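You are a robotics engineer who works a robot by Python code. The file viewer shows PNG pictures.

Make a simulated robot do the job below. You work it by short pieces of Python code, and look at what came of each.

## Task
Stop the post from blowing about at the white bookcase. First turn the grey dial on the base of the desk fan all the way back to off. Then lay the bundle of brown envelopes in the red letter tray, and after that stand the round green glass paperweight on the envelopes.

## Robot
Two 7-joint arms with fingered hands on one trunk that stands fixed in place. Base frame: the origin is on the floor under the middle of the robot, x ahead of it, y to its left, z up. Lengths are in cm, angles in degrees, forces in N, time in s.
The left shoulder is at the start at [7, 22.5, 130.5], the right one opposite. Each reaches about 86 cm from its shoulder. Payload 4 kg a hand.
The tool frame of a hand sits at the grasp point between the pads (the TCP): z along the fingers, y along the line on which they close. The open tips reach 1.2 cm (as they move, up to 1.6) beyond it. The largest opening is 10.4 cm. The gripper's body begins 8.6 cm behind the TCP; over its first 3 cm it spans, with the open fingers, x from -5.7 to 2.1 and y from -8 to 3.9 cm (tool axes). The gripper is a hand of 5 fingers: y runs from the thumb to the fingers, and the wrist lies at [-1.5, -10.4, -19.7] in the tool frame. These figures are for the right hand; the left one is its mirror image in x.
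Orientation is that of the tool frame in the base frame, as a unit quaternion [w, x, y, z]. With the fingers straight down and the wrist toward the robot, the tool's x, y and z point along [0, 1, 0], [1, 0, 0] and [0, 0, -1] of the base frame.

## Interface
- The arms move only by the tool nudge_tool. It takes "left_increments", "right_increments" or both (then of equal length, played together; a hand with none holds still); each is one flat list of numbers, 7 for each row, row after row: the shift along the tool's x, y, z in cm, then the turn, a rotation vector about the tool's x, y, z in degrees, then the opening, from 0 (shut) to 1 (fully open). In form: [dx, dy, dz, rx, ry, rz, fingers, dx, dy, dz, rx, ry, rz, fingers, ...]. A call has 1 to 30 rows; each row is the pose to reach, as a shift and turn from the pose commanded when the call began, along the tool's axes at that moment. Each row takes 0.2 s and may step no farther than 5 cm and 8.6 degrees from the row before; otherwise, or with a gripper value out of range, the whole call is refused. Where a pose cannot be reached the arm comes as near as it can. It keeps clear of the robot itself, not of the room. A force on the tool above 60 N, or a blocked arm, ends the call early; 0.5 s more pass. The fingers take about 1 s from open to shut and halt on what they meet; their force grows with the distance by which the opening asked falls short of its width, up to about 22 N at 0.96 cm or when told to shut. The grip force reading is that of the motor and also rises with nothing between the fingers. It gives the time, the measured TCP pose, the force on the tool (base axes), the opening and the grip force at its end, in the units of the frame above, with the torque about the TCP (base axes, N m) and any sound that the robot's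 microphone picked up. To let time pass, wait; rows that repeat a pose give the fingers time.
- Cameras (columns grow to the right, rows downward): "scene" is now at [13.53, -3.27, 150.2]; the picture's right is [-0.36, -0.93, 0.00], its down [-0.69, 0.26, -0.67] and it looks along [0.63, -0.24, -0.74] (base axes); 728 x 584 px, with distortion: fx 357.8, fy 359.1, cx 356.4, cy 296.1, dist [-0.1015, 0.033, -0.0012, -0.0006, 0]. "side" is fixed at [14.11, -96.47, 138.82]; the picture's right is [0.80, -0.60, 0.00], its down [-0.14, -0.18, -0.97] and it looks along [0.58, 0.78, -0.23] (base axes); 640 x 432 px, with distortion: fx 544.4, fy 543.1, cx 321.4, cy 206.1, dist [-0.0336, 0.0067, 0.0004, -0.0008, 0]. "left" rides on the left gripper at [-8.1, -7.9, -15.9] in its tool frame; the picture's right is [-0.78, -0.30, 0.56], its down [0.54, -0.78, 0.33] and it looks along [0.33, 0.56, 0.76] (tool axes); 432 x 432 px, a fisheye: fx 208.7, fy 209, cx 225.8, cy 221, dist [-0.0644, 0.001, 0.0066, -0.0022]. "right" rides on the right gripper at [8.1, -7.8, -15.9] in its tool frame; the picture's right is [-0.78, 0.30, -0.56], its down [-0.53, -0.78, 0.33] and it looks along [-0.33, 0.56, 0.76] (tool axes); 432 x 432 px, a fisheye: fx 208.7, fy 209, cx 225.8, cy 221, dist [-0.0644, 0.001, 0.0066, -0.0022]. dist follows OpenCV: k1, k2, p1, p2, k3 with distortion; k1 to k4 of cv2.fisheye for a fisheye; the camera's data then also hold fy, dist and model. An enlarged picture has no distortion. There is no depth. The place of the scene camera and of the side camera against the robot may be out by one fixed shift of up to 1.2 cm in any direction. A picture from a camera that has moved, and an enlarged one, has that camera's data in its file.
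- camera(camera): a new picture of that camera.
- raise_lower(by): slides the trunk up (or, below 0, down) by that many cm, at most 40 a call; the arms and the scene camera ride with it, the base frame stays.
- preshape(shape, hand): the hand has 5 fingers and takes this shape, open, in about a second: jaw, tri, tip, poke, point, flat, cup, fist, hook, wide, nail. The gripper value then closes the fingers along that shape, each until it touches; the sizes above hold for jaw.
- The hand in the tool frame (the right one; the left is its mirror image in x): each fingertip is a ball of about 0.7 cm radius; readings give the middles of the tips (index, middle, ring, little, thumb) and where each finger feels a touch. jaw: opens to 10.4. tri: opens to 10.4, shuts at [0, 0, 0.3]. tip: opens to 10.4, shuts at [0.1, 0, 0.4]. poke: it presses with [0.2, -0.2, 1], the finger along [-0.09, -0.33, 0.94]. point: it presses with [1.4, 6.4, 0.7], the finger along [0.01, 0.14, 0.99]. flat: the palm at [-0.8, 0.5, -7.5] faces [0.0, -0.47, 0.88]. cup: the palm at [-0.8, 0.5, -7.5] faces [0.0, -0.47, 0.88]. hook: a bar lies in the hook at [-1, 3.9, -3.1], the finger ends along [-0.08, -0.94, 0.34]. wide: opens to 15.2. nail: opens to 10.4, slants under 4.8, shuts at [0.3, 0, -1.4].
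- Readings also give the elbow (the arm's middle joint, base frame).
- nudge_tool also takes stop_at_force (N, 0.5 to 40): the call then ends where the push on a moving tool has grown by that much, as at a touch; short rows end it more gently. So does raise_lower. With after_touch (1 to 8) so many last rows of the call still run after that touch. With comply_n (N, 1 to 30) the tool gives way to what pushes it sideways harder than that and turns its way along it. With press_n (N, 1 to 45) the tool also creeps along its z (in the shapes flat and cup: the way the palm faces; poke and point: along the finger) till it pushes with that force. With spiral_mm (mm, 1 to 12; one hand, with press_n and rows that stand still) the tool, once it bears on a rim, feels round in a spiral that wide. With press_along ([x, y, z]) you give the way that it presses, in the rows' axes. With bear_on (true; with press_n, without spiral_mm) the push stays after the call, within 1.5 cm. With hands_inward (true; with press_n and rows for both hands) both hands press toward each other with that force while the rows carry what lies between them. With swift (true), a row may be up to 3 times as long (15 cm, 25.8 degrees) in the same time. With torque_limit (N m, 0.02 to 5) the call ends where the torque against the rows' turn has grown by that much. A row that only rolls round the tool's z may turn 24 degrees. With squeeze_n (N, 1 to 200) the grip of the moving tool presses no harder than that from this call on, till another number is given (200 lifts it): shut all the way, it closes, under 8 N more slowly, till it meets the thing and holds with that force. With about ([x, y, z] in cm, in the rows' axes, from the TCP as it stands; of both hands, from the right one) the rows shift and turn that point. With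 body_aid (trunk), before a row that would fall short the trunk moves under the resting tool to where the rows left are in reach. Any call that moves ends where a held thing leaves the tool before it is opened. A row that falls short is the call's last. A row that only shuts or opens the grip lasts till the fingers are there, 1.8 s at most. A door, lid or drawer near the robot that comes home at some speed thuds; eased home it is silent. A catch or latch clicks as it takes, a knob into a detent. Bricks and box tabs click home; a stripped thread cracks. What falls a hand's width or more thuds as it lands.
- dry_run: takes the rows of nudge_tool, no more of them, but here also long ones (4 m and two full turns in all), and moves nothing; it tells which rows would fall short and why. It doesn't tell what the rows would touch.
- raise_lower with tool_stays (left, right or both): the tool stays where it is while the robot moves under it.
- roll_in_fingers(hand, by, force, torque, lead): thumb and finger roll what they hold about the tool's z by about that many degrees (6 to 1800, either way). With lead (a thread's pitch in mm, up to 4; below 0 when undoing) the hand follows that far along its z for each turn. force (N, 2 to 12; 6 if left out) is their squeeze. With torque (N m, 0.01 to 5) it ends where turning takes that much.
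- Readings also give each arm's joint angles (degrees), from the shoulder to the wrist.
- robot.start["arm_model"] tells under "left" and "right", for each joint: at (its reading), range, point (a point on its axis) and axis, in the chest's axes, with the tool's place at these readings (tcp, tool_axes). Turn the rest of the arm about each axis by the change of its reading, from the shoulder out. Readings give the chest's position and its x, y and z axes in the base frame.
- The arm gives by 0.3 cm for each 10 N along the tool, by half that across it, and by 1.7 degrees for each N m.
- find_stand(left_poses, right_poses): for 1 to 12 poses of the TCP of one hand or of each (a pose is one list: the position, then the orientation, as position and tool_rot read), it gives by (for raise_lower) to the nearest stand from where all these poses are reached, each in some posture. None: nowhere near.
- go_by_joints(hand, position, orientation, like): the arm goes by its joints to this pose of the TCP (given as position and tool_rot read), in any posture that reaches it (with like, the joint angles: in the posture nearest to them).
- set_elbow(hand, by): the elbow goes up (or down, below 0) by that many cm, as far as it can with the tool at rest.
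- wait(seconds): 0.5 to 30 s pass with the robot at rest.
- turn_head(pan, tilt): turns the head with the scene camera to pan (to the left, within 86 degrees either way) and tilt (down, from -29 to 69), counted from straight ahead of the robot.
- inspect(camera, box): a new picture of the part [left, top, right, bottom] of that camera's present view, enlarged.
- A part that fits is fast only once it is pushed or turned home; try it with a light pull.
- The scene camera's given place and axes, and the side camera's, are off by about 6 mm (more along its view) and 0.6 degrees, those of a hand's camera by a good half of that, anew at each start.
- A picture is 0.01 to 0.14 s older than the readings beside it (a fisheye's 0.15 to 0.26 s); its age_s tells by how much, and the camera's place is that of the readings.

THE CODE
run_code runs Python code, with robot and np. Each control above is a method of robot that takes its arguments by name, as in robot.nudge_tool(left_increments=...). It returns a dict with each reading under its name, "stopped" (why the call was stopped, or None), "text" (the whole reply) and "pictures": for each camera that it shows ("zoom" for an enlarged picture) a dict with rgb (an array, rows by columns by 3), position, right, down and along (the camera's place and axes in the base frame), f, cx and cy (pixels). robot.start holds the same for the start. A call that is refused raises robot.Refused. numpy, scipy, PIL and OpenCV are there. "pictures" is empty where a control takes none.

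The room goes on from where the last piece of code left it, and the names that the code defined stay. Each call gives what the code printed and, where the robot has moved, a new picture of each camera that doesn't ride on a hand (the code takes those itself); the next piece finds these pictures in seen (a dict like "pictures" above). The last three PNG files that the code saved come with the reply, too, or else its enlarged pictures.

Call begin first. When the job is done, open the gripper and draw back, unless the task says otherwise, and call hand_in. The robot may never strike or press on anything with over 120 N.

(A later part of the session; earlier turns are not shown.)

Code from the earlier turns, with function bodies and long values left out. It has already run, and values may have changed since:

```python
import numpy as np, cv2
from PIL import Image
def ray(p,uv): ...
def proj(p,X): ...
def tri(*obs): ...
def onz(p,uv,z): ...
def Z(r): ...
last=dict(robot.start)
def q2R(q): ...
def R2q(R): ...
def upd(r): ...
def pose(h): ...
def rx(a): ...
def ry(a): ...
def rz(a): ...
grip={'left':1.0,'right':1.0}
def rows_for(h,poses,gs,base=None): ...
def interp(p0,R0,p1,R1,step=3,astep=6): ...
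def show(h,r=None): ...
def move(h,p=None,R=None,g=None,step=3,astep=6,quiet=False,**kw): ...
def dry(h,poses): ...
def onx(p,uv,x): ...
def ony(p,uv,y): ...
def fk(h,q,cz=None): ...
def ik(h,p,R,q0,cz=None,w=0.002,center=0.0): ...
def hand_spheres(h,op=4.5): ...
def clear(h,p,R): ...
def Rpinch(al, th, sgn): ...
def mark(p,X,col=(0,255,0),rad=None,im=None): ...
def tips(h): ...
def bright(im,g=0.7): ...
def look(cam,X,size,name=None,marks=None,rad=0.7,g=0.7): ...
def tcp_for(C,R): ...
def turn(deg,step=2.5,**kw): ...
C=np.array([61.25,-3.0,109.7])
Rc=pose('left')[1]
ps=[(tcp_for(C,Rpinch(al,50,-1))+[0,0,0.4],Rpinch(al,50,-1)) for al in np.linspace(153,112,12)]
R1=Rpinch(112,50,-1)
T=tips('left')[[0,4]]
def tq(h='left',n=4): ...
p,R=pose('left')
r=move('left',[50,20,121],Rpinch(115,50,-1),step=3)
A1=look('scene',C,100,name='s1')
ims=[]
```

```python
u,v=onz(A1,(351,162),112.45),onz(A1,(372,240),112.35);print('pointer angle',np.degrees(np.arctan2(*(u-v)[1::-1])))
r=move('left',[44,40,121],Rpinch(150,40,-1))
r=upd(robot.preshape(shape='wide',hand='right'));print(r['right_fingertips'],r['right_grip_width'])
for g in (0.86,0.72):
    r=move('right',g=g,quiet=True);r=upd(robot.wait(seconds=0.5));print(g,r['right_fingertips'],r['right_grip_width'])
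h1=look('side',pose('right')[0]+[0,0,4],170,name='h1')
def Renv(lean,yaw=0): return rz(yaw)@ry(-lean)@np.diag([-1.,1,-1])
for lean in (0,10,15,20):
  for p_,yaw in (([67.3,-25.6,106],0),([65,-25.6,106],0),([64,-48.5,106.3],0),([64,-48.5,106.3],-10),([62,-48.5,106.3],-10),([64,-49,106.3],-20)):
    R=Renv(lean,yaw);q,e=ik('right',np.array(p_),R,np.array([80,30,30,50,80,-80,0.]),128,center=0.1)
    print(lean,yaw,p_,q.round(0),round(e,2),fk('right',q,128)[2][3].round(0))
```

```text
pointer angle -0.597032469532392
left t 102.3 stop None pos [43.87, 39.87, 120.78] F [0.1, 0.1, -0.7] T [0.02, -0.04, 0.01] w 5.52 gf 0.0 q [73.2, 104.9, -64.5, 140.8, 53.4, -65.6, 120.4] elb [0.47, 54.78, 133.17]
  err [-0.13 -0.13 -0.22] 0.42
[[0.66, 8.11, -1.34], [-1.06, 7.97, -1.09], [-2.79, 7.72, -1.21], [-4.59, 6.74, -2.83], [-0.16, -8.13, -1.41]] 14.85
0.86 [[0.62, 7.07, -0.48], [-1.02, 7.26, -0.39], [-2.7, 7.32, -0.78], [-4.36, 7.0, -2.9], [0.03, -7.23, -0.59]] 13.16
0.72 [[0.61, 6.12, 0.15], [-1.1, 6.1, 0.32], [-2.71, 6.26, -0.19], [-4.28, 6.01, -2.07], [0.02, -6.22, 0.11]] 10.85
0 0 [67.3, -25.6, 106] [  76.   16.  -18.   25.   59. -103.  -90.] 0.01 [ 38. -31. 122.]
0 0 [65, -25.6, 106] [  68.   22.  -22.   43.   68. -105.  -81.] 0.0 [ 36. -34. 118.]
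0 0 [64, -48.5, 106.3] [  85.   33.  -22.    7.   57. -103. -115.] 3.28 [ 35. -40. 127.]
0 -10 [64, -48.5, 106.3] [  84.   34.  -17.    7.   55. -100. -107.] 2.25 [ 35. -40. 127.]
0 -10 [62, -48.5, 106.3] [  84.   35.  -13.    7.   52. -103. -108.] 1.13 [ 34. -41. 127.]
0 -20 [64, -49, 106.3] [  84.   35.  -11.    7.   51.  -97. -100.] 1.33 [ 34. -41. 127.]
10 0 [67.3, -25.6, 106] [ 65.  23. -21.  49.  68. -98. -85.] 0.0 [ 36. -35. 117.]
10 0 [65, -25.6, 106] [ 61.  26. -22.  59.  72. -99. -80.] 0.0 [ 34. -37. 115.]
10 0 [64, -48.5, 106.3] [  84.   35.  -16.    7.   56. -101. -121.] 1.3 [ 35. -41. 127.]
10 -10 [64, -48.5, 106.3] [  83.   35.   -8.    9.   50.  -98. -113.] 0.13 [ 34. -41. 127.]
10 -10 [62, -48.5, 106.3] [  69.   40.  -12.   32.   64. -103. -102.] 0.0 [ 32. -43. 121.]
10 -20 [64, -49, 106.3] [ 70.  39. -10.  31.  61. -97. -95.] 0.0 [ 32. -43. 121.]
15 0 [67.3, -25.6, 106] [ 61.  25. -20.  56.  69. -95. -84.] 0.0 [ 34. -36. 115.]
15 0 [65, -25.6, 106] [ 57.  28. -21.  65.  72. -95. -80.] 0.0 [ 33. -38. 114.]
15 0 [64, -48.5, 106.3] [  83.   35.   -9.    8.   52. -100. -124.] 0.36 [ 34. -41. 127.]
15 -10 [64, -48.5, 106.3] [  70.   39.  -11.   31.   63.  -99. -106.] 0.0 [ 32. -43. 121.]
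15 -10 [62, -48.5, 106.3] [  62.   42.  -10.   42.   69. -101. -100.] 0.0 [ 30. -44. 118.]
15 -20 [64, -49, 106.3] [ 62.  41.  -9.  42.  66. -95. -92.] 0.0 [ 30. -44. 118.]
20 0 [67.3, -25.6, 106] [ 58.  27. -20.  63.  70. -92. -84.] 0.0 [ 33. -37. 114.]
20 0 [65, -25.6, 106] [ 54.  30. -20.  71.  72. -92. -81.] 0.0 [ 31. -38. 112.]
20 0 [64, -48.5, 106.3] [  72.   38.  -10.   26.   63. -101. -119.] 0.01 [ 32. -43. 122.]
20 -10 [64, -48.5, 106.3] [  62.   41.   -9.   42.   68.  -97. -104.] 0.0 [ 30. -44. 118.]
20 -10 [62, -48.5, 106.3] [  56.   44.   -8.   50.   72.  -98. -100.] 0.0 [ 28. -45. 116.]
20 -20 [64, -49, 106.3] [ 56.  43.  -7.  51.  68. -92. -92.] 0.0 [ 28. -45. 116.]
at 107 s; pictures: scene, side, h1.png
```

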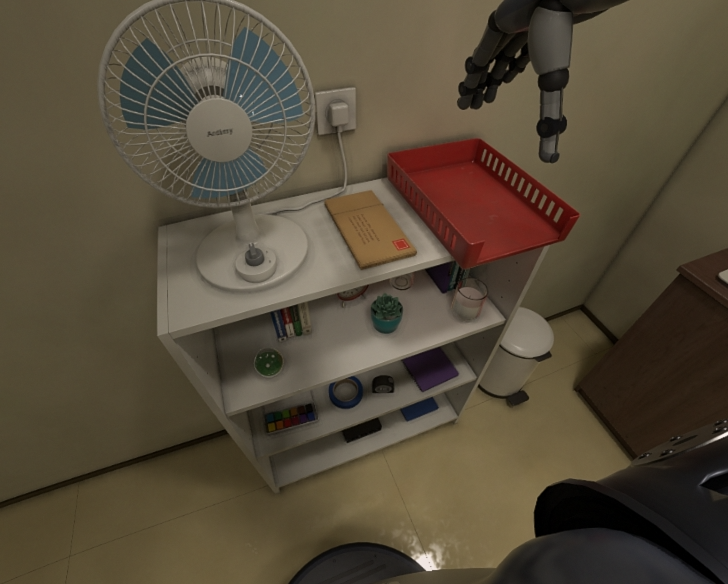

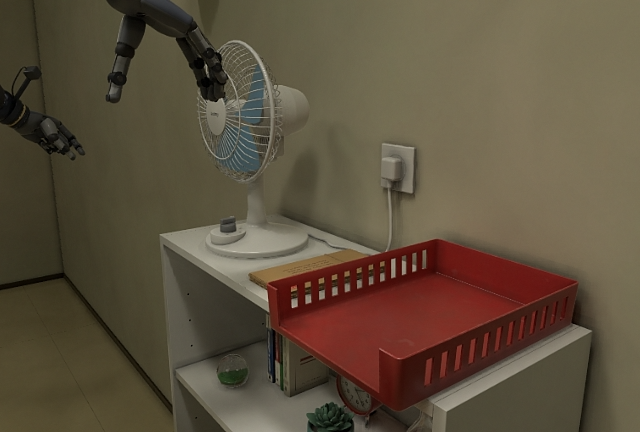

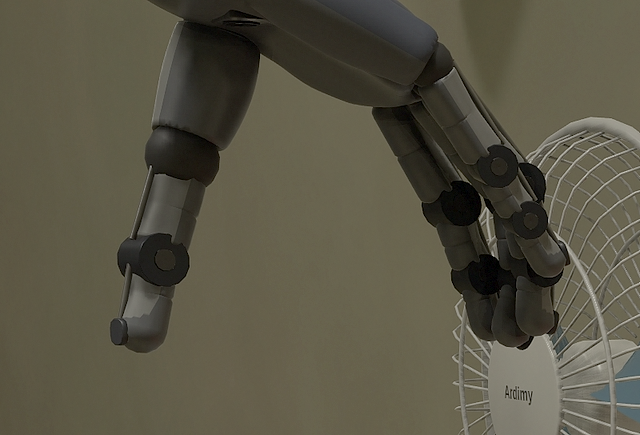

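```python
RE=Renv(17,0)
grip['right']=0.84
way=[([48,-33,124],Renv(17,-45)),([58,-29,116],RE),([66,-25.8,111],RE)]
dry('right',way+[([66,-25.6,106],RE),([64,-25.6,116],RE),([61,-48.5,116],RE),([62.5,-48.5,106.3],RE)])
print([np.round(clear('right',np.array(p),R),1) for p,R in way])
for p,R in way[:2]:
    r=move('right',p,R)
    if r['stopped']:break
```

```text
right hand would fall short: row 4, 5, 7 (row 4: joint 1, 5 at its end (1 is at the shoulder); short by 5.1 cm and 0.0 degrees; another posture of the arm reaches the last pose; with body_aid the robot looks for a place from which the rows are in reach)
right fingertips at the last pose, as now bent (base frame): [[61.9, -42.3, 106.1], [63.6, -42.2, 106.4], [65.0, -42.1, 107.3], [66.0, -42.4, 109.6], [62.5, -54.6, 106.2]]
[array([ 17.6, 126.5]), array([ 10.3, 118.5]), array([  8.2, 113.5])]
right t 109.3 stop None pos [47.94, -32.75, 124.13] F [-0.5, 0.1, -0.2] T [-0.01, -0.03, 0.03] w 12.79 gf 0.1 q [-12.1, 108.3, 26.4, 118.5, 103.0, -53.4, -12.7] elb [11.16, -53.76, 140.71]
  err [-0.06  0.25  0.13] 0.31
right t 111.5 stop None pos [57.99, -29.17, 115.75] F [-0.4, -0.9, 0.3] T [-0.01, 0.02, 0.0] w 12.79 gf 0.1 q [-58.3, 124.1, 51.0, 84.5, 143.9, -56.6, -88.2] elb [24.25, -49.29, 139.7]
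  err [-0.01 -0.17 -0.25] 0.58
at 112 s; pictures: scene, side
```

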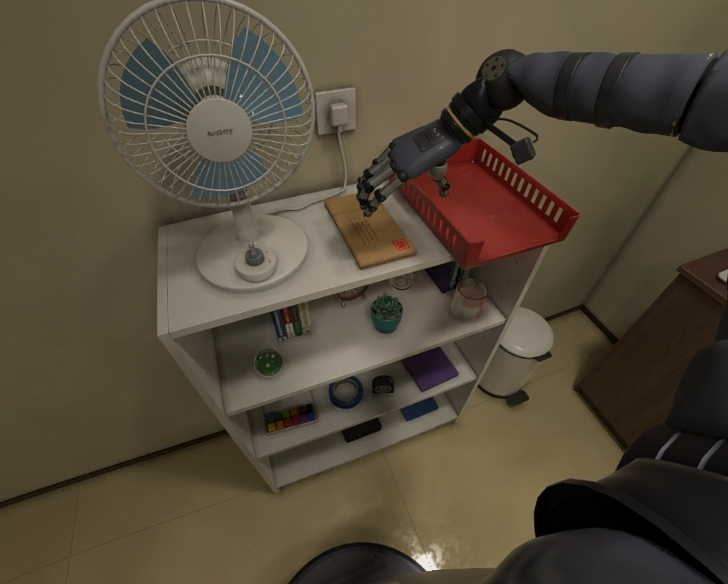

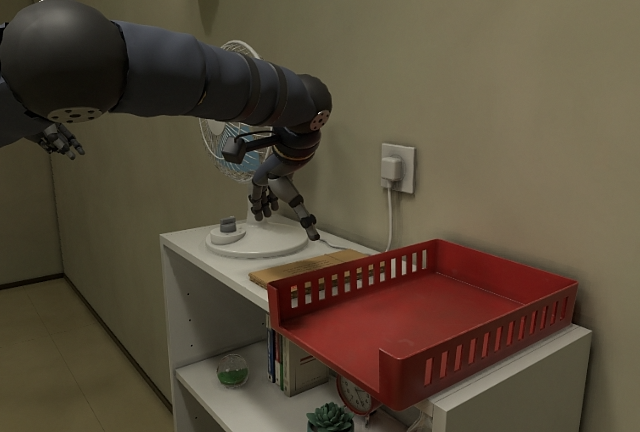

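```python
r=move('right',[48,-33,124],Renv(17,-45))
r=move('right',[38,-42,126],Renv(10,-70))
qn=np.array(last['right_joint angles'])
for p_,R_ in (([42,-42,124],Renv(17,-60)),([45,-40,122],Renv(25,-45)),([42,-45,122],Renv(17,-70))):
    qt,e=ik('right',np.array(p_),R_,np.array([70,65,40,120,80,-80,0.]),None,center=0.1)
    print(p_,qt.round(0),round(e,2),fk('right',qt)[2][3])
    for s in np.linspace(0,1,6):
        pp,RR,pts=fk('right',qn+(qt-qn)*s);print('   ',pp.round(0),pts[5].round(0),pts[3].round(0))
```

```text
right t 113.6 stop None pos [47.99, -32.89, 124.09] F [-0.8, -0.6, 0.3] T [0.0, 0.0, 0.01] w 12.79 gf 0.0 q [-11.6, 109.2, 25.6, 118.5, 103.0, -52.8, -12.6] elb [11.24, -53.5, 141.39]
  err [-0.01  0.11  0.09] 0.59
right t 115.0 stop None pos [38.03, -42.17, 126.16] F [0.0, 0.3, 1.0] T [-0.01, 0.06, 0.04] w 12.79 gf 0.0 q [10.2, 73.1, 37.0, 124.3, 86.1, -103.2, 3.5] elb [10.0, -54.02, 122.28]
  err [ 0.03 -0.17  0.16] 0.14
[42, -42, 124] [ 19.  69.  24. 123.  79. -99. -10.] 0.0 [ 12.21 -53.62 120.56]
    [ 38. -42. 126.] [ 28. -44. 146.] [ 10. -54. 122.]
    [ 39. -42. 126.] [ 28. -44. 145.] [ 10. -54. 122.]
    [ 40. -42. 125.] [ 29. -44. 145.] [ 11. -54. 122.]
    [ 40. -42. 125.] [ 29. -44. 144.] [ 11. -54. 121.]
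    [ 41. -42. 124.] [ 30. -44. 144.] [ 12. -54. 121.]
    [ 42. -42. 124.] [ 31. -43. 143.] [ 12. -54. 121.]
[45, -40, 122] [ 19.  67.  18. 123.  78. -91. -25.] 0.0 [ 12.78 -53.03 119.13]
    [ 38. -42. 126.] [ 28. -44. 146.] [ 10. -54. 122.]
    [ 39. -42. 125.] [ 29. -44. 145.] [ 11. -54. 122.]
    [ 41. -42. 124.] [ 30. -44. 144.] [ 11. -54. 121.]
    [ 42. -41. 124.] [ 31. -43. 143.] [ 12. -54. 120.]
    [ 44. -41. 123.] [ 32. -43. 142.] [ 12. -53. 120.]
    [ 45. -40. 122.] [ 33. -42. 141.] [ 13. -53. 119.]
[42, -45, 122] [  13.   66.   29.  123.   71. -101.   -7.] 0.0 [ 11.44 -53.   118.45]
    [ 38. -42. 126.] [ 28. -44. 146.] [ 10. -54. 122.]
    [ 39. -43. 125.] [ 28. -44. 145.] [ 10. -54. 122.]
    [ 40. -43. 125.] [ 29. -44. 144.] [ 11. -54. 121.]
    [ 40. -44. 124.] [ 29. -44. 143.] [ 11. -54. 120.]
    [ 41. -45. 123.] [ 30. -45. 142.] [ 11. -53. 119.]
    [ 42. -45. 122.] [ 31. -45. 141.] [ 11. -53. 118.]
at 115 s; pictures: scene, side
```

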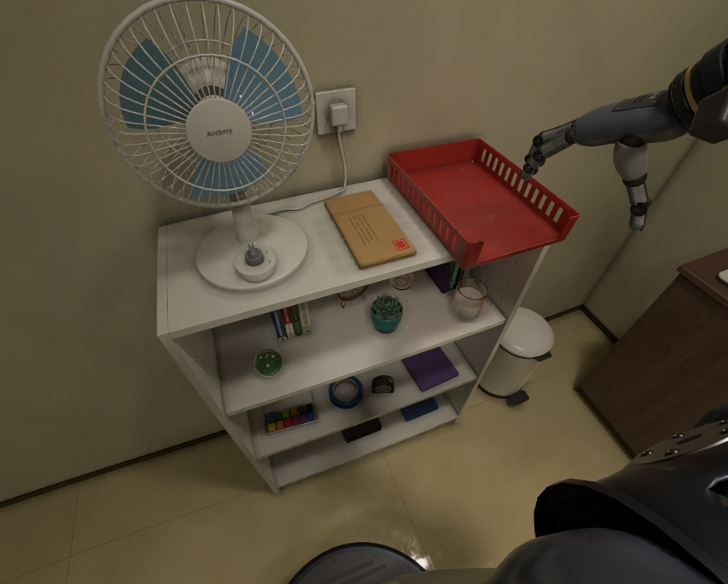

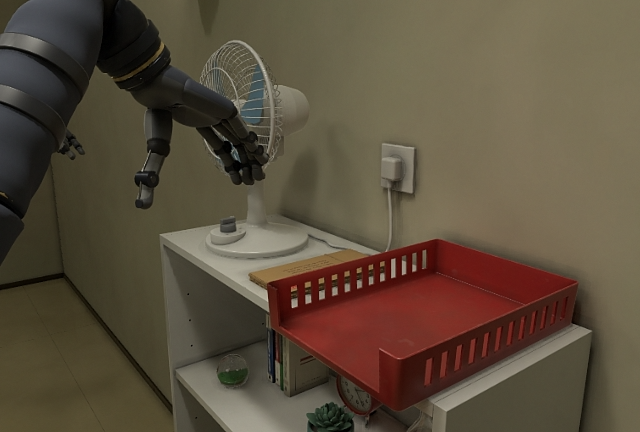

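```python
r=upd(robot.set_elbow(hand='right',by=-4));show('right')
way=[([50,-40,120],Renv(20,-40)),([58,-29,116],RE),([66,-25.8,111],RE)]
r=dry('right',way+[([66,-25.6,106],RE),([64,-25.6,116],RE),([61,-48.5,116],RE),([62.5,-48.5,106.3],RE)])
```

```text
right t 115.9 stop None pos [38.11, -42.15, 126.17] F [0.8, -0.3, -0.1] T [0.01, 0.02, 0.0] w 12.79 gf 0.0 q [26.1, 63.4, 28.5, 124.2, 80.1, -114.7, 1.6] elb [14.4, -52.36, 118.93]
every row is in reach
right fingertips at the last pose, as now bent (base frame): [[61.7, -41.5, 106.4], [63.3, -41.4, 106.8], [64.8, -41.4, 107.6], [65.7, -41.9, 109.9], [62.3, -55.7, 106.7]]
at 116 s; pictures: scene, side
```

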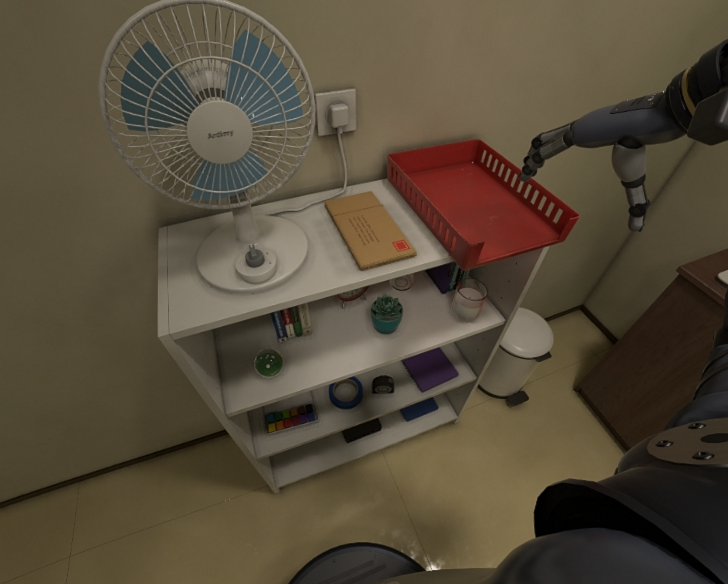

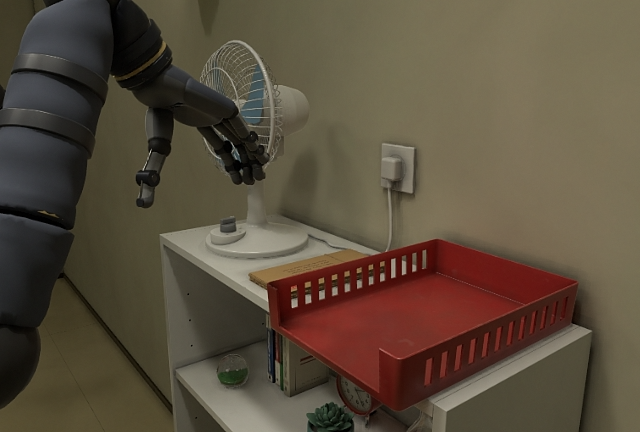

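```python
for i,(p,R) in enumerate(way):
    r=move('right',p,R,**({'stop_at_force':5,'step':2} if i==2 else {}))
    if r['stopped']:break
T=tips('right');print(T)
E=np.array([67.3,-25.6,106.2])
corn=np.array([[56.4,-20.15,106.25],[56.5,-31.1,106.25],[78.4,-31.3,106.25],[78.3,-20.3,106.25]])
H1=look('right',E,300,marks=np.r_[T[[0,4]],corn],rad=0.5);A1=look('scene',E,170,marks=T[[0,4]]);B1=look('side',E+[0,0,3],170,marks=T[[0,4]])
print(proj(H1,corn),proj(A1,T[[0,4]]),proj(B1,T[[0,4]]))
```

```text
right t 117.7 stop None pos [49.81, -40.05, 119.94] F [-0.1, 0.0, 0.0] T [0.0, 0.0, -0.02] w 12.79 gf 0.1 q [31.8, 63.5, 1.8, 110.4, 79.1, -89.4, -33.1] elb [16.22, -52.19, 119.08]
  err [-0.19 -0.05 -0.06] 0.33
right t 119.7 stop None pos [58.13, -28.95, 115.96] F [-0.1, 0.1, 0.4] T [0.03, 0.01, -0.01] w 12.79 gf 0.1 q [55.0, 42.4, -20.7, 85.0, 85.9, -98.3, -68.6] elb [28.51, -44.3, 117.87]
  err [ 0.13  0.05 -0.04] 0.16
right t 124.0 stop None pos [65.98, -25.6, 111.08] F [-0.3, 0.2, 0.3] T [0.05, -0.01, 0.02] w 12.79 gf 0.1 q [61.4, 31.4, -27.5, 64.5, 78.1, -91.9, -79.1] elb [33.13, -38.91, 118.74]
  err [-0.02  0.2   0.08] 0.16
[[ 65.28 -18.6  111.26]
 [ 66.96 -18.49 111.72]
 [ 68.37 -18.47 112.6 ]
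 [ 69.38 -19.02 114.83]
 [ 65.88 -32.79 111.51]]
[[176.86 185.89]
 [136.7  235.47]
 [222.8  279.42]
 [231.52 239.82]] [[233.7  266.05]
 [523.74 187.36]] [[197.22 147.9 ]
 [395.7  216.4 ]]
at 124 s; pictures: scene, side, right.png, scene.png, side.png
```

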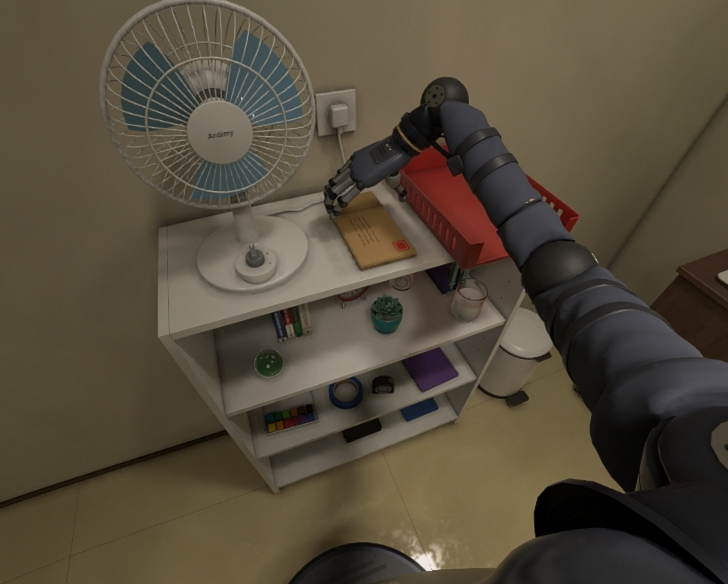

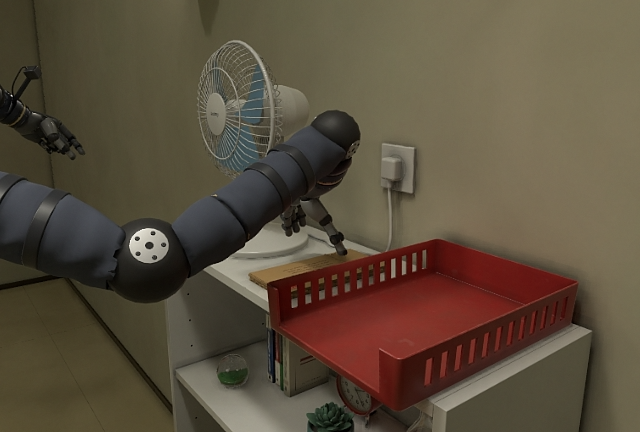

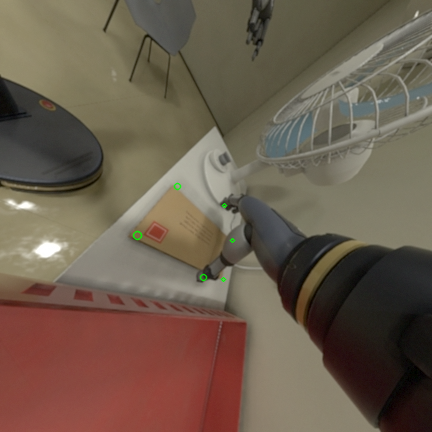

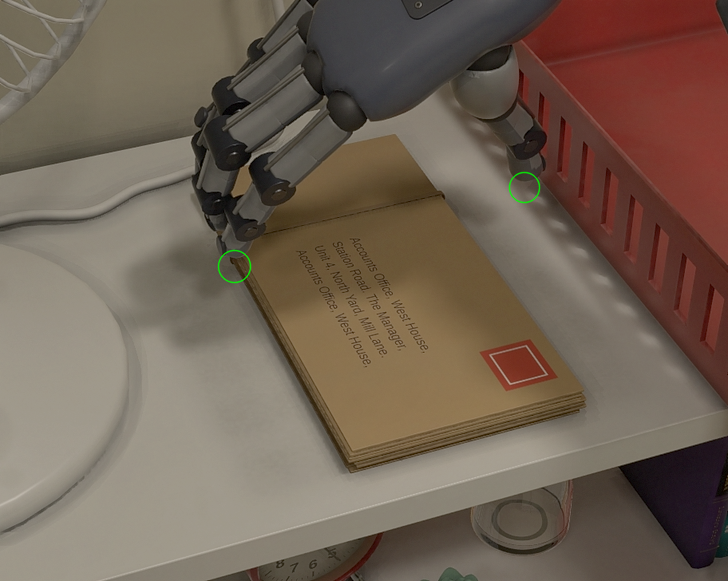

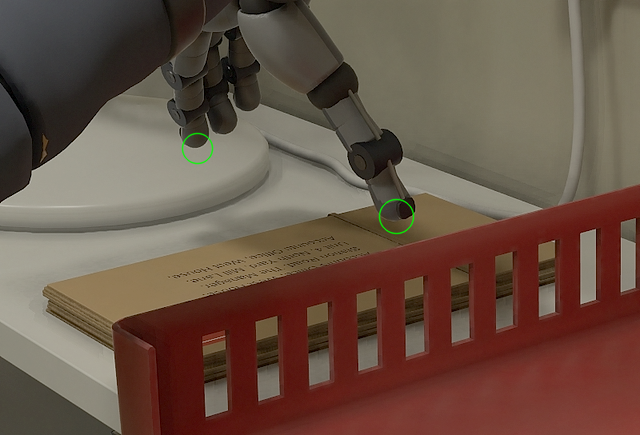

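```python
da=(proj(A1,T[[0,4]])-np.array([[236,241],[525,163]])).mean(0);db=(proj(B1,T[[0,4]])-np.array([[194,133],[395,205]])).mean(0)
print(da,db)
FL=tri((A1,np.array((351,449))+da),(B1,np.array((45,287))+db));print(FL)
zt=FL[0][2]
FR=onz(A1,np.array((583,391))+da,zt);BR=onz(A1,np.array((394,134))+da,zt);BL=onz(B1,np.array((426,193))+db,zt)
print(FR,BR,BL,(FL[0]+FR+BR+BL)/4)
cen=(FL[0]+FR+BR+BL)/4
yaw=np.degrees(np.arctan2(*((BR+BL-FR-FL[0])[1::-1])));print(yaw)
RE=Renv(17,yaw)
r=move('right',[66.2,cen[1],107.5],RE,g=0.82,step=1,stop_at_force=3)
r=move('right',[66.2,cen[1],104.9],RE,step=0.25,stop_at_force=2.5)
print(r.get('right_touch'),tips('right'))
A1=look('scene',E,170);H1=look('right',E,160)
```

```text
[-1.78 24.71] [ 1.96 13.15]
(array([ 56.05, -20.42, 106.33]), array([0.09, 0.09]))
[ 55.94 -31.3  106.33] [ 77.79 -31.4  106.33] [ 78.05 -20.42 106.33] [ 66.96 -25.88 106.33]
-0.13392351506777547
right t 125.9 stop None pos [66.41, -26.01, 107.31] F [0.1, 0.7, -0.2] T [-0.02, -0.02, -0.04] w 12.38 gf 0.1 q [58.5, 31.0, -27.6, 62.5, 77.4, -89.0, -82.6] elb [32.27, -38.94, 116.81]
  err [ 0.21 -0.13 -0.19] 0.19
right t 128.6 stop stopped in row 10 (right hand): the force on the tool changed by as much as was asked; the commanded pose now lies on the row's line, as far along as the tool got pos [65.97, -25.79, 105.41] F [0.5, -0.1, 1.7] T [0.1, 0.02, -0.03] w 12.36 gf 0.1 q [56.1, 31.1, -27.5, 63.2, 77.0, -87.3, -83.0] elb [31.78, -38.66, 115.89]
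  err [-0.23  0.09  0.51] 0.21
[[0.75, 7.17, 0.25], None, None, None, None] [[ 65.36 -18.95 105.49]
 [ 67.03 -18.95 106.  ]
 [ 68.43 -18.85 106.85]
 [ 69.25 -19.33 109.01]
 [ 65.91 -32.8  105.75]]
at 129 s; pictures: scene, side, scene.png, right.png
```

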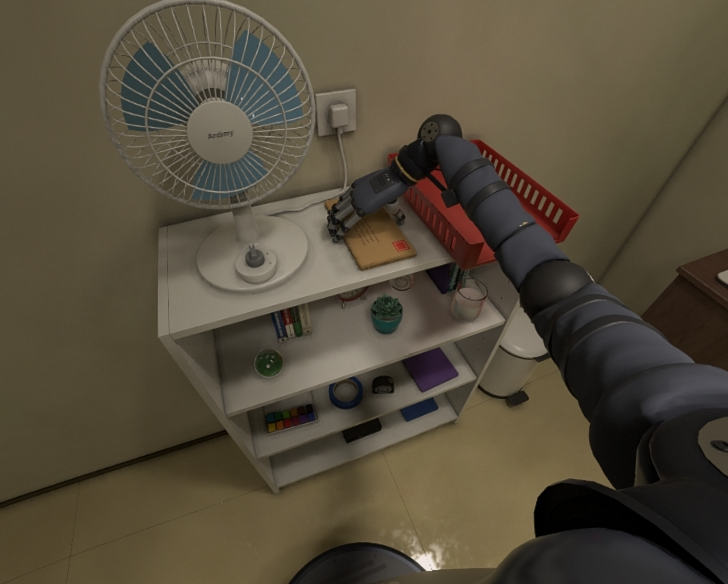

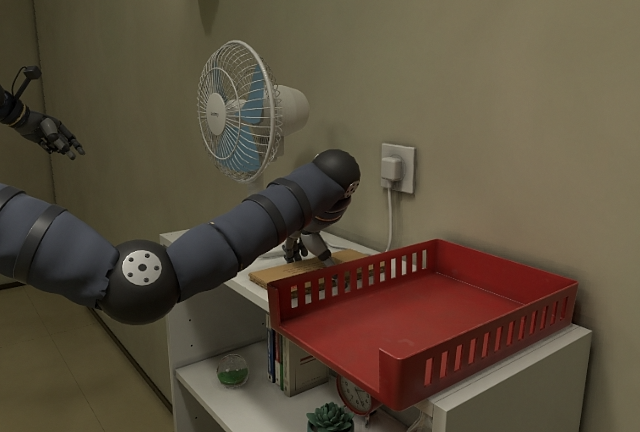

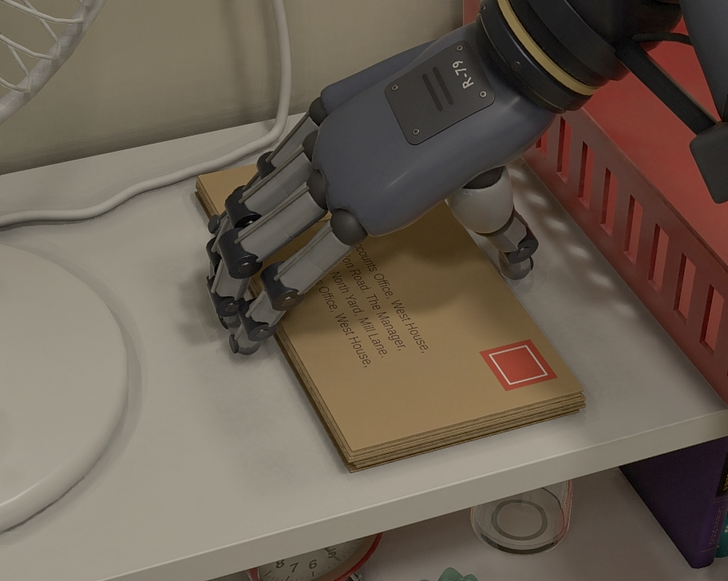

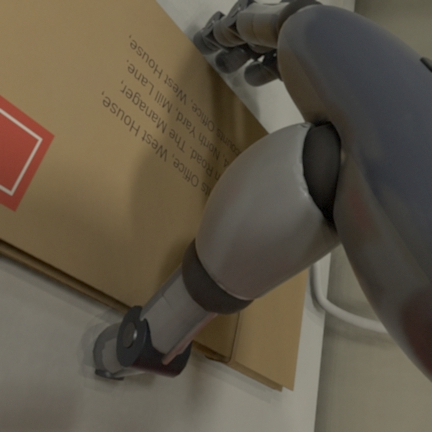

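```python
r=move('right',[66.1,-25.85,105.85],RE,step=0.25)
r=move('right',g=0.0,squeeze_n=10)
r=upd(robot.wait(seconds=0.6));print(r.get('right_touch'),r['right_mean force'],r['right_grip_width'],r['right_gripper_force']);print(tips('right'))
A1=look('scene',E,170,name='s0')
```

```text
right t 129.5 stop None pos [66.19, -25.98, 105.7] F [0.1, -0.7, 0.0] T [-0.03, 0.01, 0.05] w 12.38 gf 0.0 q [56.8, 30.9, -27.7, 62.8, 76.8, -87.6, -83.0] elb [31.77, -38.91, 116.41]
  err [ 0.09 -0.13 -0.15] 0.23
right t 130.4 stop None pos [66.18, -25.89, 105.95] F [-0.7, 2.1, 2.5] T [0.2, 0.02, 0.03] w 11.09 gf 7.2 q [56.8, 31.0, -27.5, 62.8, 77.0, -87.7, -83.0] elb [31.77, -38.91, 116.41]
  err [-0.01  0.09  0.25] 0.23
[[0.71, 5.47, -0.69], [-1.13, 5.52, 0.38], [-2.68, 5.53, 0.38], None, [0.07, -5.9, -0.46]] [-0.31, -0.27, 3.13] 10.84 9.8
[[ 65.58 -19.73 105.67]
 [ 67.28 -19.91 105.92]
 [ 68.73 -20.21 106.84]
 [ 69.69 -20.79 108.71]
 [ 65.93 -32.43 106.04]]
at 131 s; pictures: scene, side, s0.png
```

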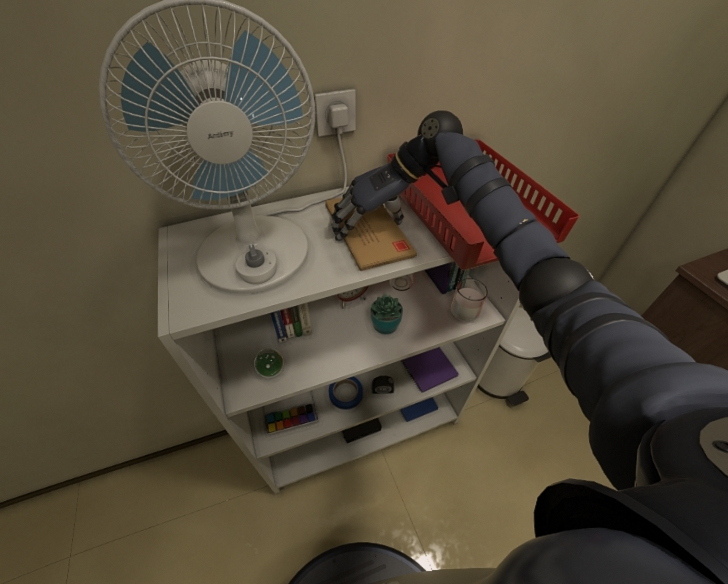

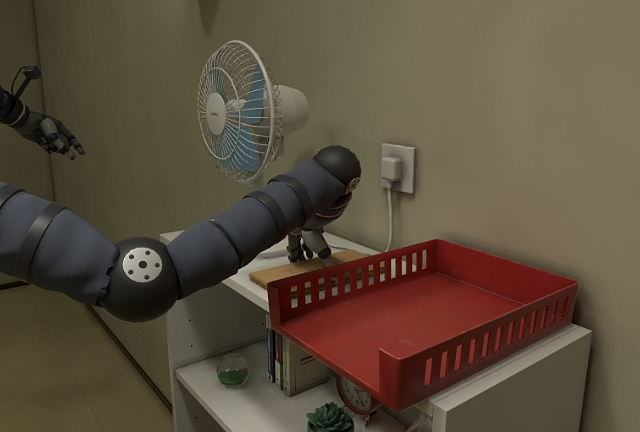

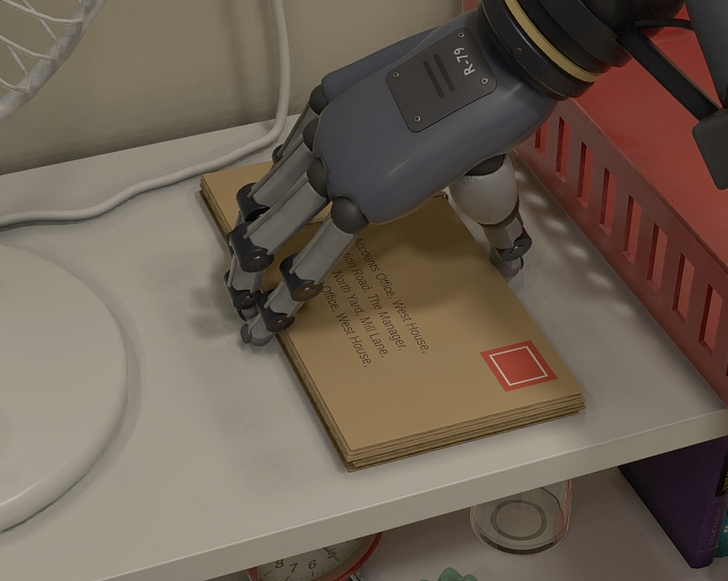

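```python
p,R=pose('right')
r=move('right',p+[0,0,2],R,step=0.3)
r=upd(robot.wait(seconds=0.8));print(r.get('right_touch'),r['right_mean force'],r['right_grip_width'],r['right_gripper_force']);print(tips('right'))
A1=look('scene',E,170,name='s0');B1=look('side',E+[0,0,2],170);H1=look('right',E,200)
```

```text
right t 132.7 stop None pos [66.15, -25.99, 107.85] F [-0.2, -0.6, -0.7] T [0.01, 0.0, 0.0] w 10.84 gf 9.8 q [58.6, 31.2, -27.5, 63.1, 77.1, -89.4, -81.7] elb [32.32, -38.92, 117.33]
  err [ 0.01 -0.01 -0.11] 0.34
[[0.7, 5.52, -0.58], [-1.15, 5.56, 0.34], [-2.48, 5.48, 0.57], None, [0.07, -5.92, -0.58]] [0.01, 0.03, -0.61] 10.8 10.2
[[ 65.62 -19.7  107.54]
 [ 67.33 -20.06 107.79]
 [ 68.78 -20.44 108.64]
 [ 69.81 -20.69 110.68]
 [ 66.09 -32.33 107.97]]
at 134 s; pictures: scene, side, s0.png, side.png, right.png
```

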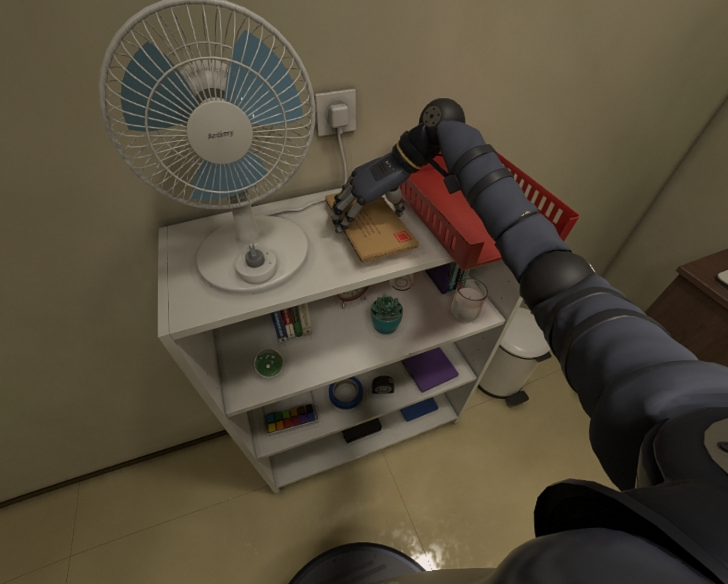

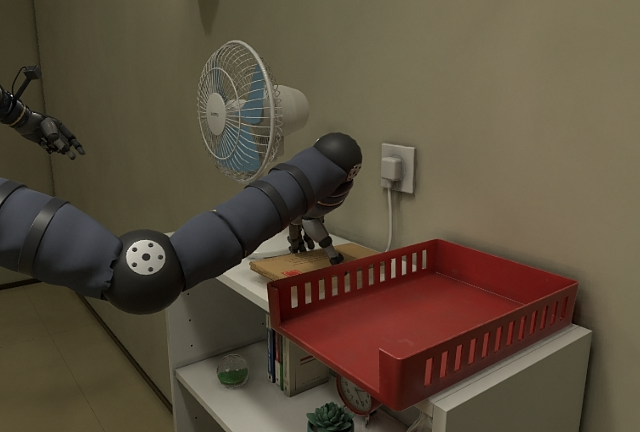

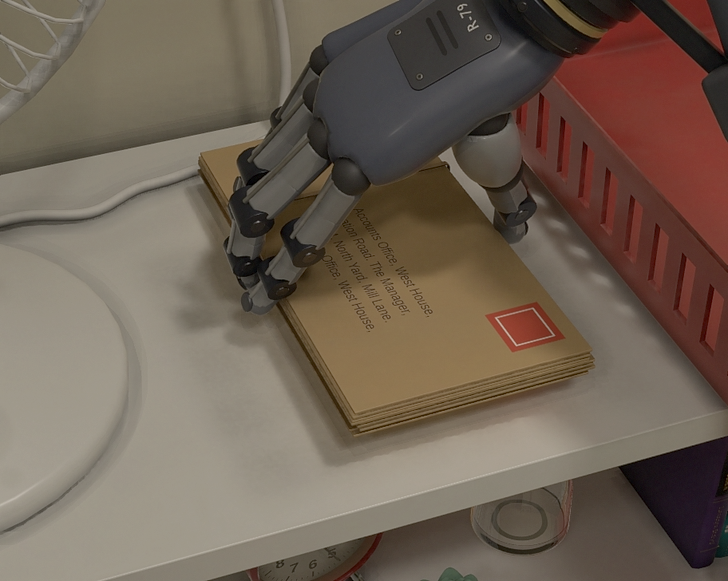

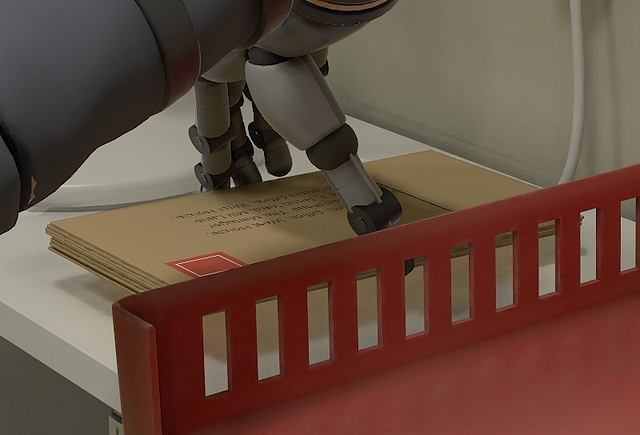

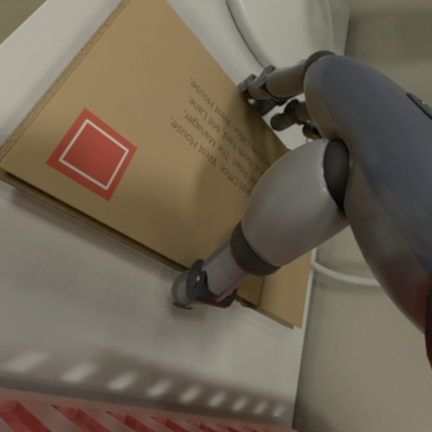

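```python
r=upd(robot.wait(seconds=3));print(r.get('right_touch'),r['right_mean force'],r['right_grip_width'],r['right_gripper_force'])
H2=look('right',E,200,name='r2')
print(np.abs(H2['rgb'].astype(float)-H1['rgb']).mean())
r=move('right',[63.5,-26.5,114.5],RE,step=0.8)
r=upd(robot.wait(seconds=0.5));print(r.get('right_touch'),r['right_mean force'],r['right_grip_width'],r['right_gripper_force'])
B1=look('side',pose('right')[0],190);A1=look('scene',pose('right')[0],190)
```

```text
[[0.67, 5.5, -0.5], [-1.11, 5.53, 0.4], [-2.47, 5.44, 0.59], None, [0.13, -5.83, -0.53]] [0.21, -0.1, -0.78] 10.8 10.3
1.9009934413580247
right t 138.7 stop None pos [63.57, -26.34, 114.41] F [-0.6, 0.6, 0.1] T [0.0, -0.02, -0.01] w 10.78 gf 10.0 q [61.3, 34.4, -25.3, 71.8, 79.9, -96.1, -74.1] elb [32.03, -40.4, 118.62]
  err [ 0.07  0.16 -0.09] 0.5
[[0.67, 5.49, -0.51], [-1.05, 5.5, 0.47], [-2.53, 5.48, 0.6], None, [0.11, -5.91, -0.54]] [0.04, -0.15, -0.85] 10.86 10.1
at 139 s; pictures: scene, side, r2.png, side.png, scene.png
```

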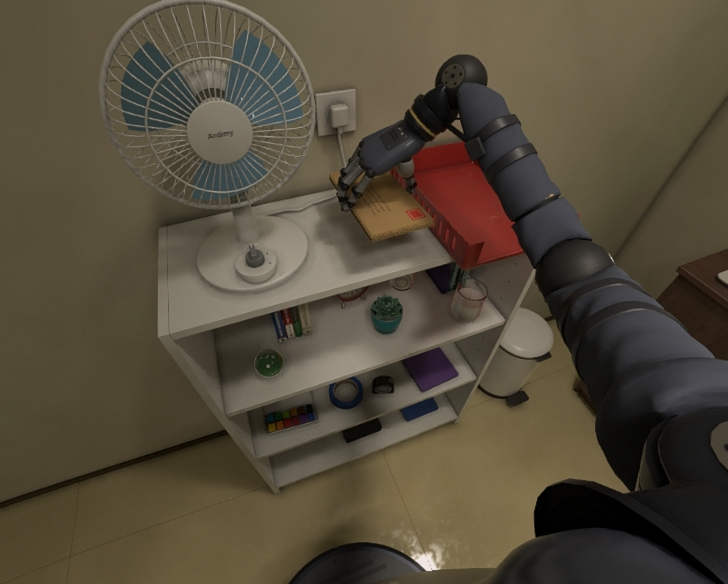

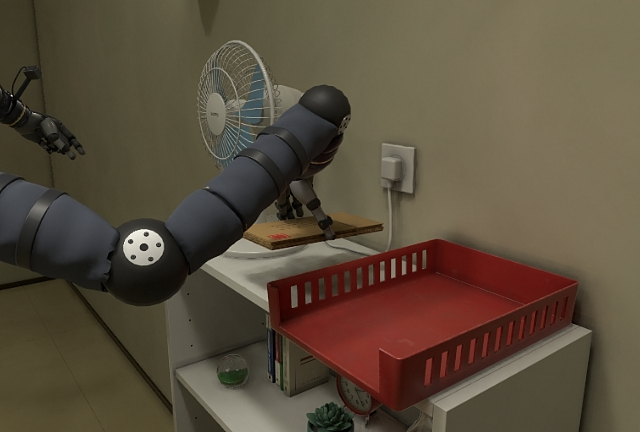

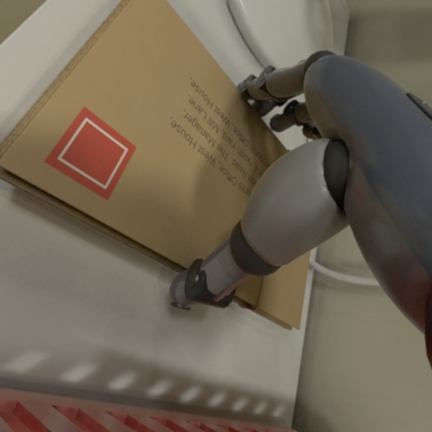

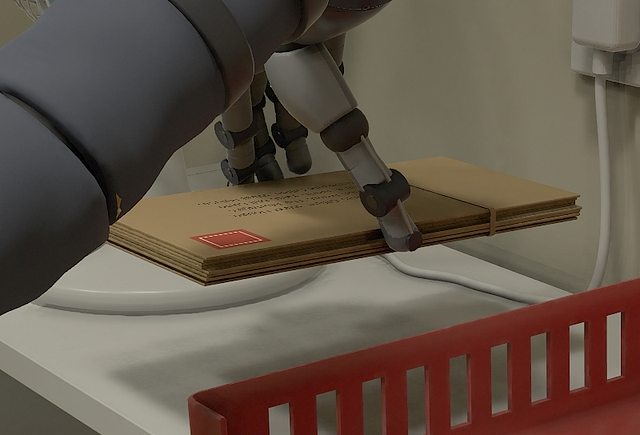

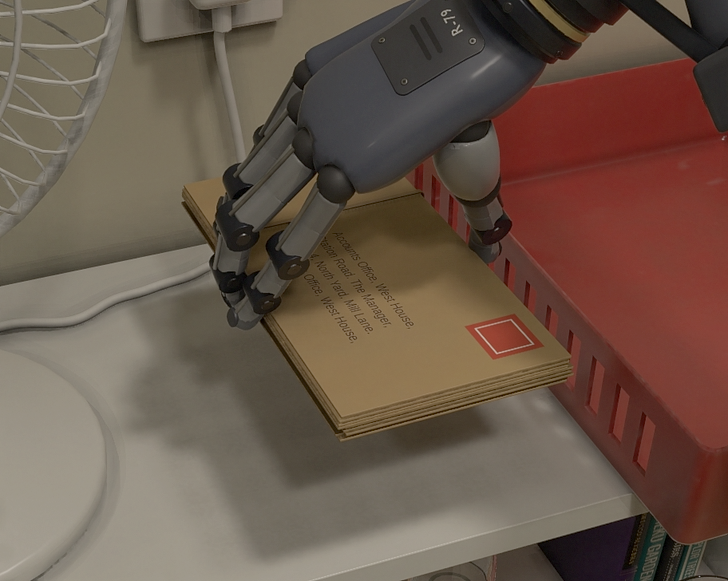

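```python
da2=da*A1['f']/1440;db2=db*B1['f']/2050
print(A1['f'],B1['f'])
print('FR',tri((A1,np.array((570,358))+da2),(B1,np.array((207,263))+db2)),'BL',tri((A1,np.array((184,185))+da2),(B1,np.array((438,156))+db2)))
RP=Renv(18,-2)
dry('right',[([62.5,-49,114.5],RP),([63,-49,106.2],RP)])
r=move('right',[62.5,-49,114.5],RP,step=1.2)
print(r.get('right_touch'))
if not r['stopped']: r=move('right',[63,-49,108.3],RP,step=0.8,stop_at_force=3)
print(r.get('right_touch'))
B1=look('side',pose('right')[0],300);H1=look('right',pose('right')[0],330)
```

```text
1319.3 1830.5
FR (array([ 53.58, -32.06, 114.97]), array([0.01, 0.01])) BL (array([ 75.14, -21.12, 114.17]), array([0.02, 0.02]))
every row is in reach
right fingertips at the last pose, as now bent (base frame): [[62.6, -42.8, 105.9], [64.2, -43.1, 106.1], [65.8, -43.6, 107.0], [66.7, -43.9, 109.1], [62.6, -55.5, 106.3]]
right t 143.6 stop None pos [62.33, -49.03, 114.36] F [0.5, 0.2, -0.5] T [-0.03, 0.03, 0.01] w 10.98 gf 10.0 q [75.1, 44.3, -24.1, 33.4, 77.6, -104.0, -108.2] elb [31.17, -44.87, 126.11]
  err [-0.17 -0.03 -0.14] 0.53
[[0.65, 5.45, -0.56], [-1.05, 5.53, 0.33], [-2.5, 5.53, 0.55], None, [-0.02, -5.92, -0.53]]
right t 146.5 stop None pos [63.1, -49.02, 108.48] F [-0.4, -0.1, -0.7] T [0.03, -0.01, 0.03] w 10.99 gf 10.6 q [71.2, 42.3, -23.4, 28.1, 77.1, -98.9, -115.0] elb [31.44, -44.16, 124.13]
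  err [ 0.1  -0.02  0.18] 0.44
[[0.71, 5.49, -0.61], [-0.98, 5.52, 0.42], [-2.48, 5.46, 0.62], None, [0.06, -5.92, -0.51]]
at 147 s; pictures: scene, side, side.png, right.png
```

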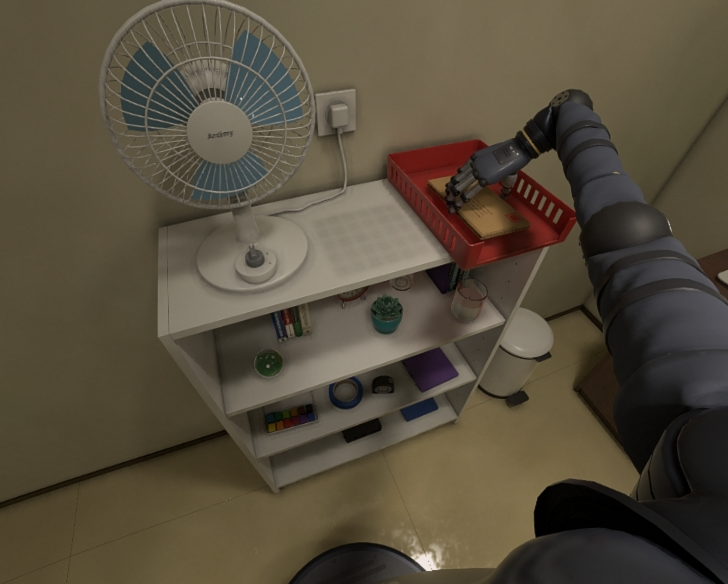

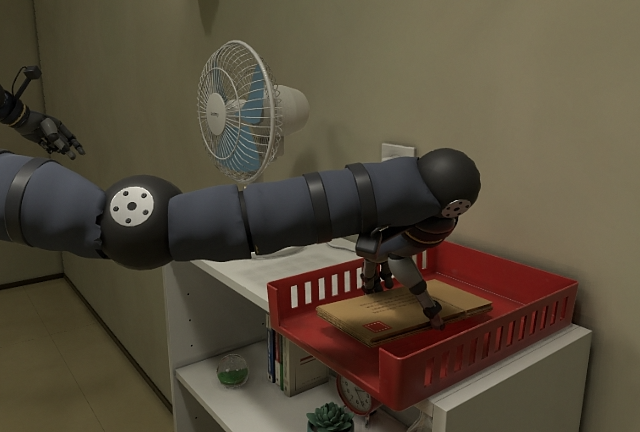

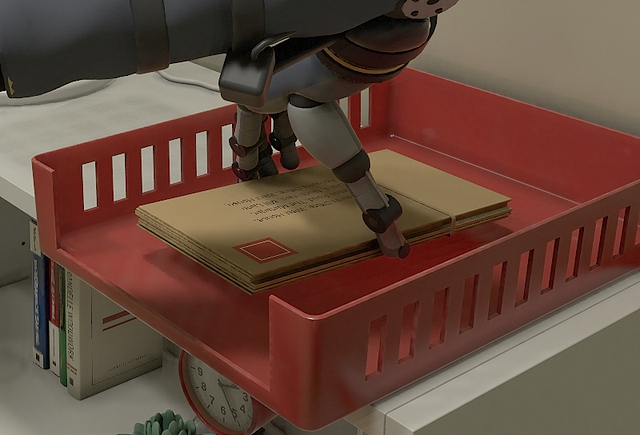

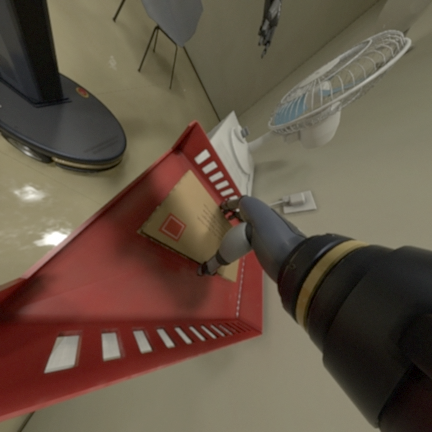

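```python
RP=Renv(18.5,-1)
r=move('right',[63.3,-49,105.5],RP,step=0.25,stop_at_force=2.5)
r=upd(robot.wait(seconds=0.5));print(r.get('right_touch'),r['right_mean force'],tips('right')[:,2])
B1=look('side',pose('right')[0],300,name='b0')
```

```text
right t 149.0 stop stopped in row 10 (right hand): the force on the tool changed by as much as was asked; the commanded pose now lies on the row's line, as far along as the tool got pos [63.32, -48.94, 106.36] F [0.1, 0.2, -0.5] T [0.05, -0.06, 0.02] w 11.06 gf 9.9 q [70.9, 41.2, -23.5, 24.5, 76.6, -97.4, -118.4] elb [31.73, -43.33, 124.25]
  err [0.02 0.06 0.86] 0.56
[[0.68, 5.51, -0.61], [-1.11, 5.49, 0.3], [-2.55, 5.48, 0.52], None, [0.13, -5.91, -0.56]] [-0.21, -0.01, 0.7] [106.1  106.37 107.32 109.34 106.36]
at 150 s; pictures: scene, side, b0.png
```

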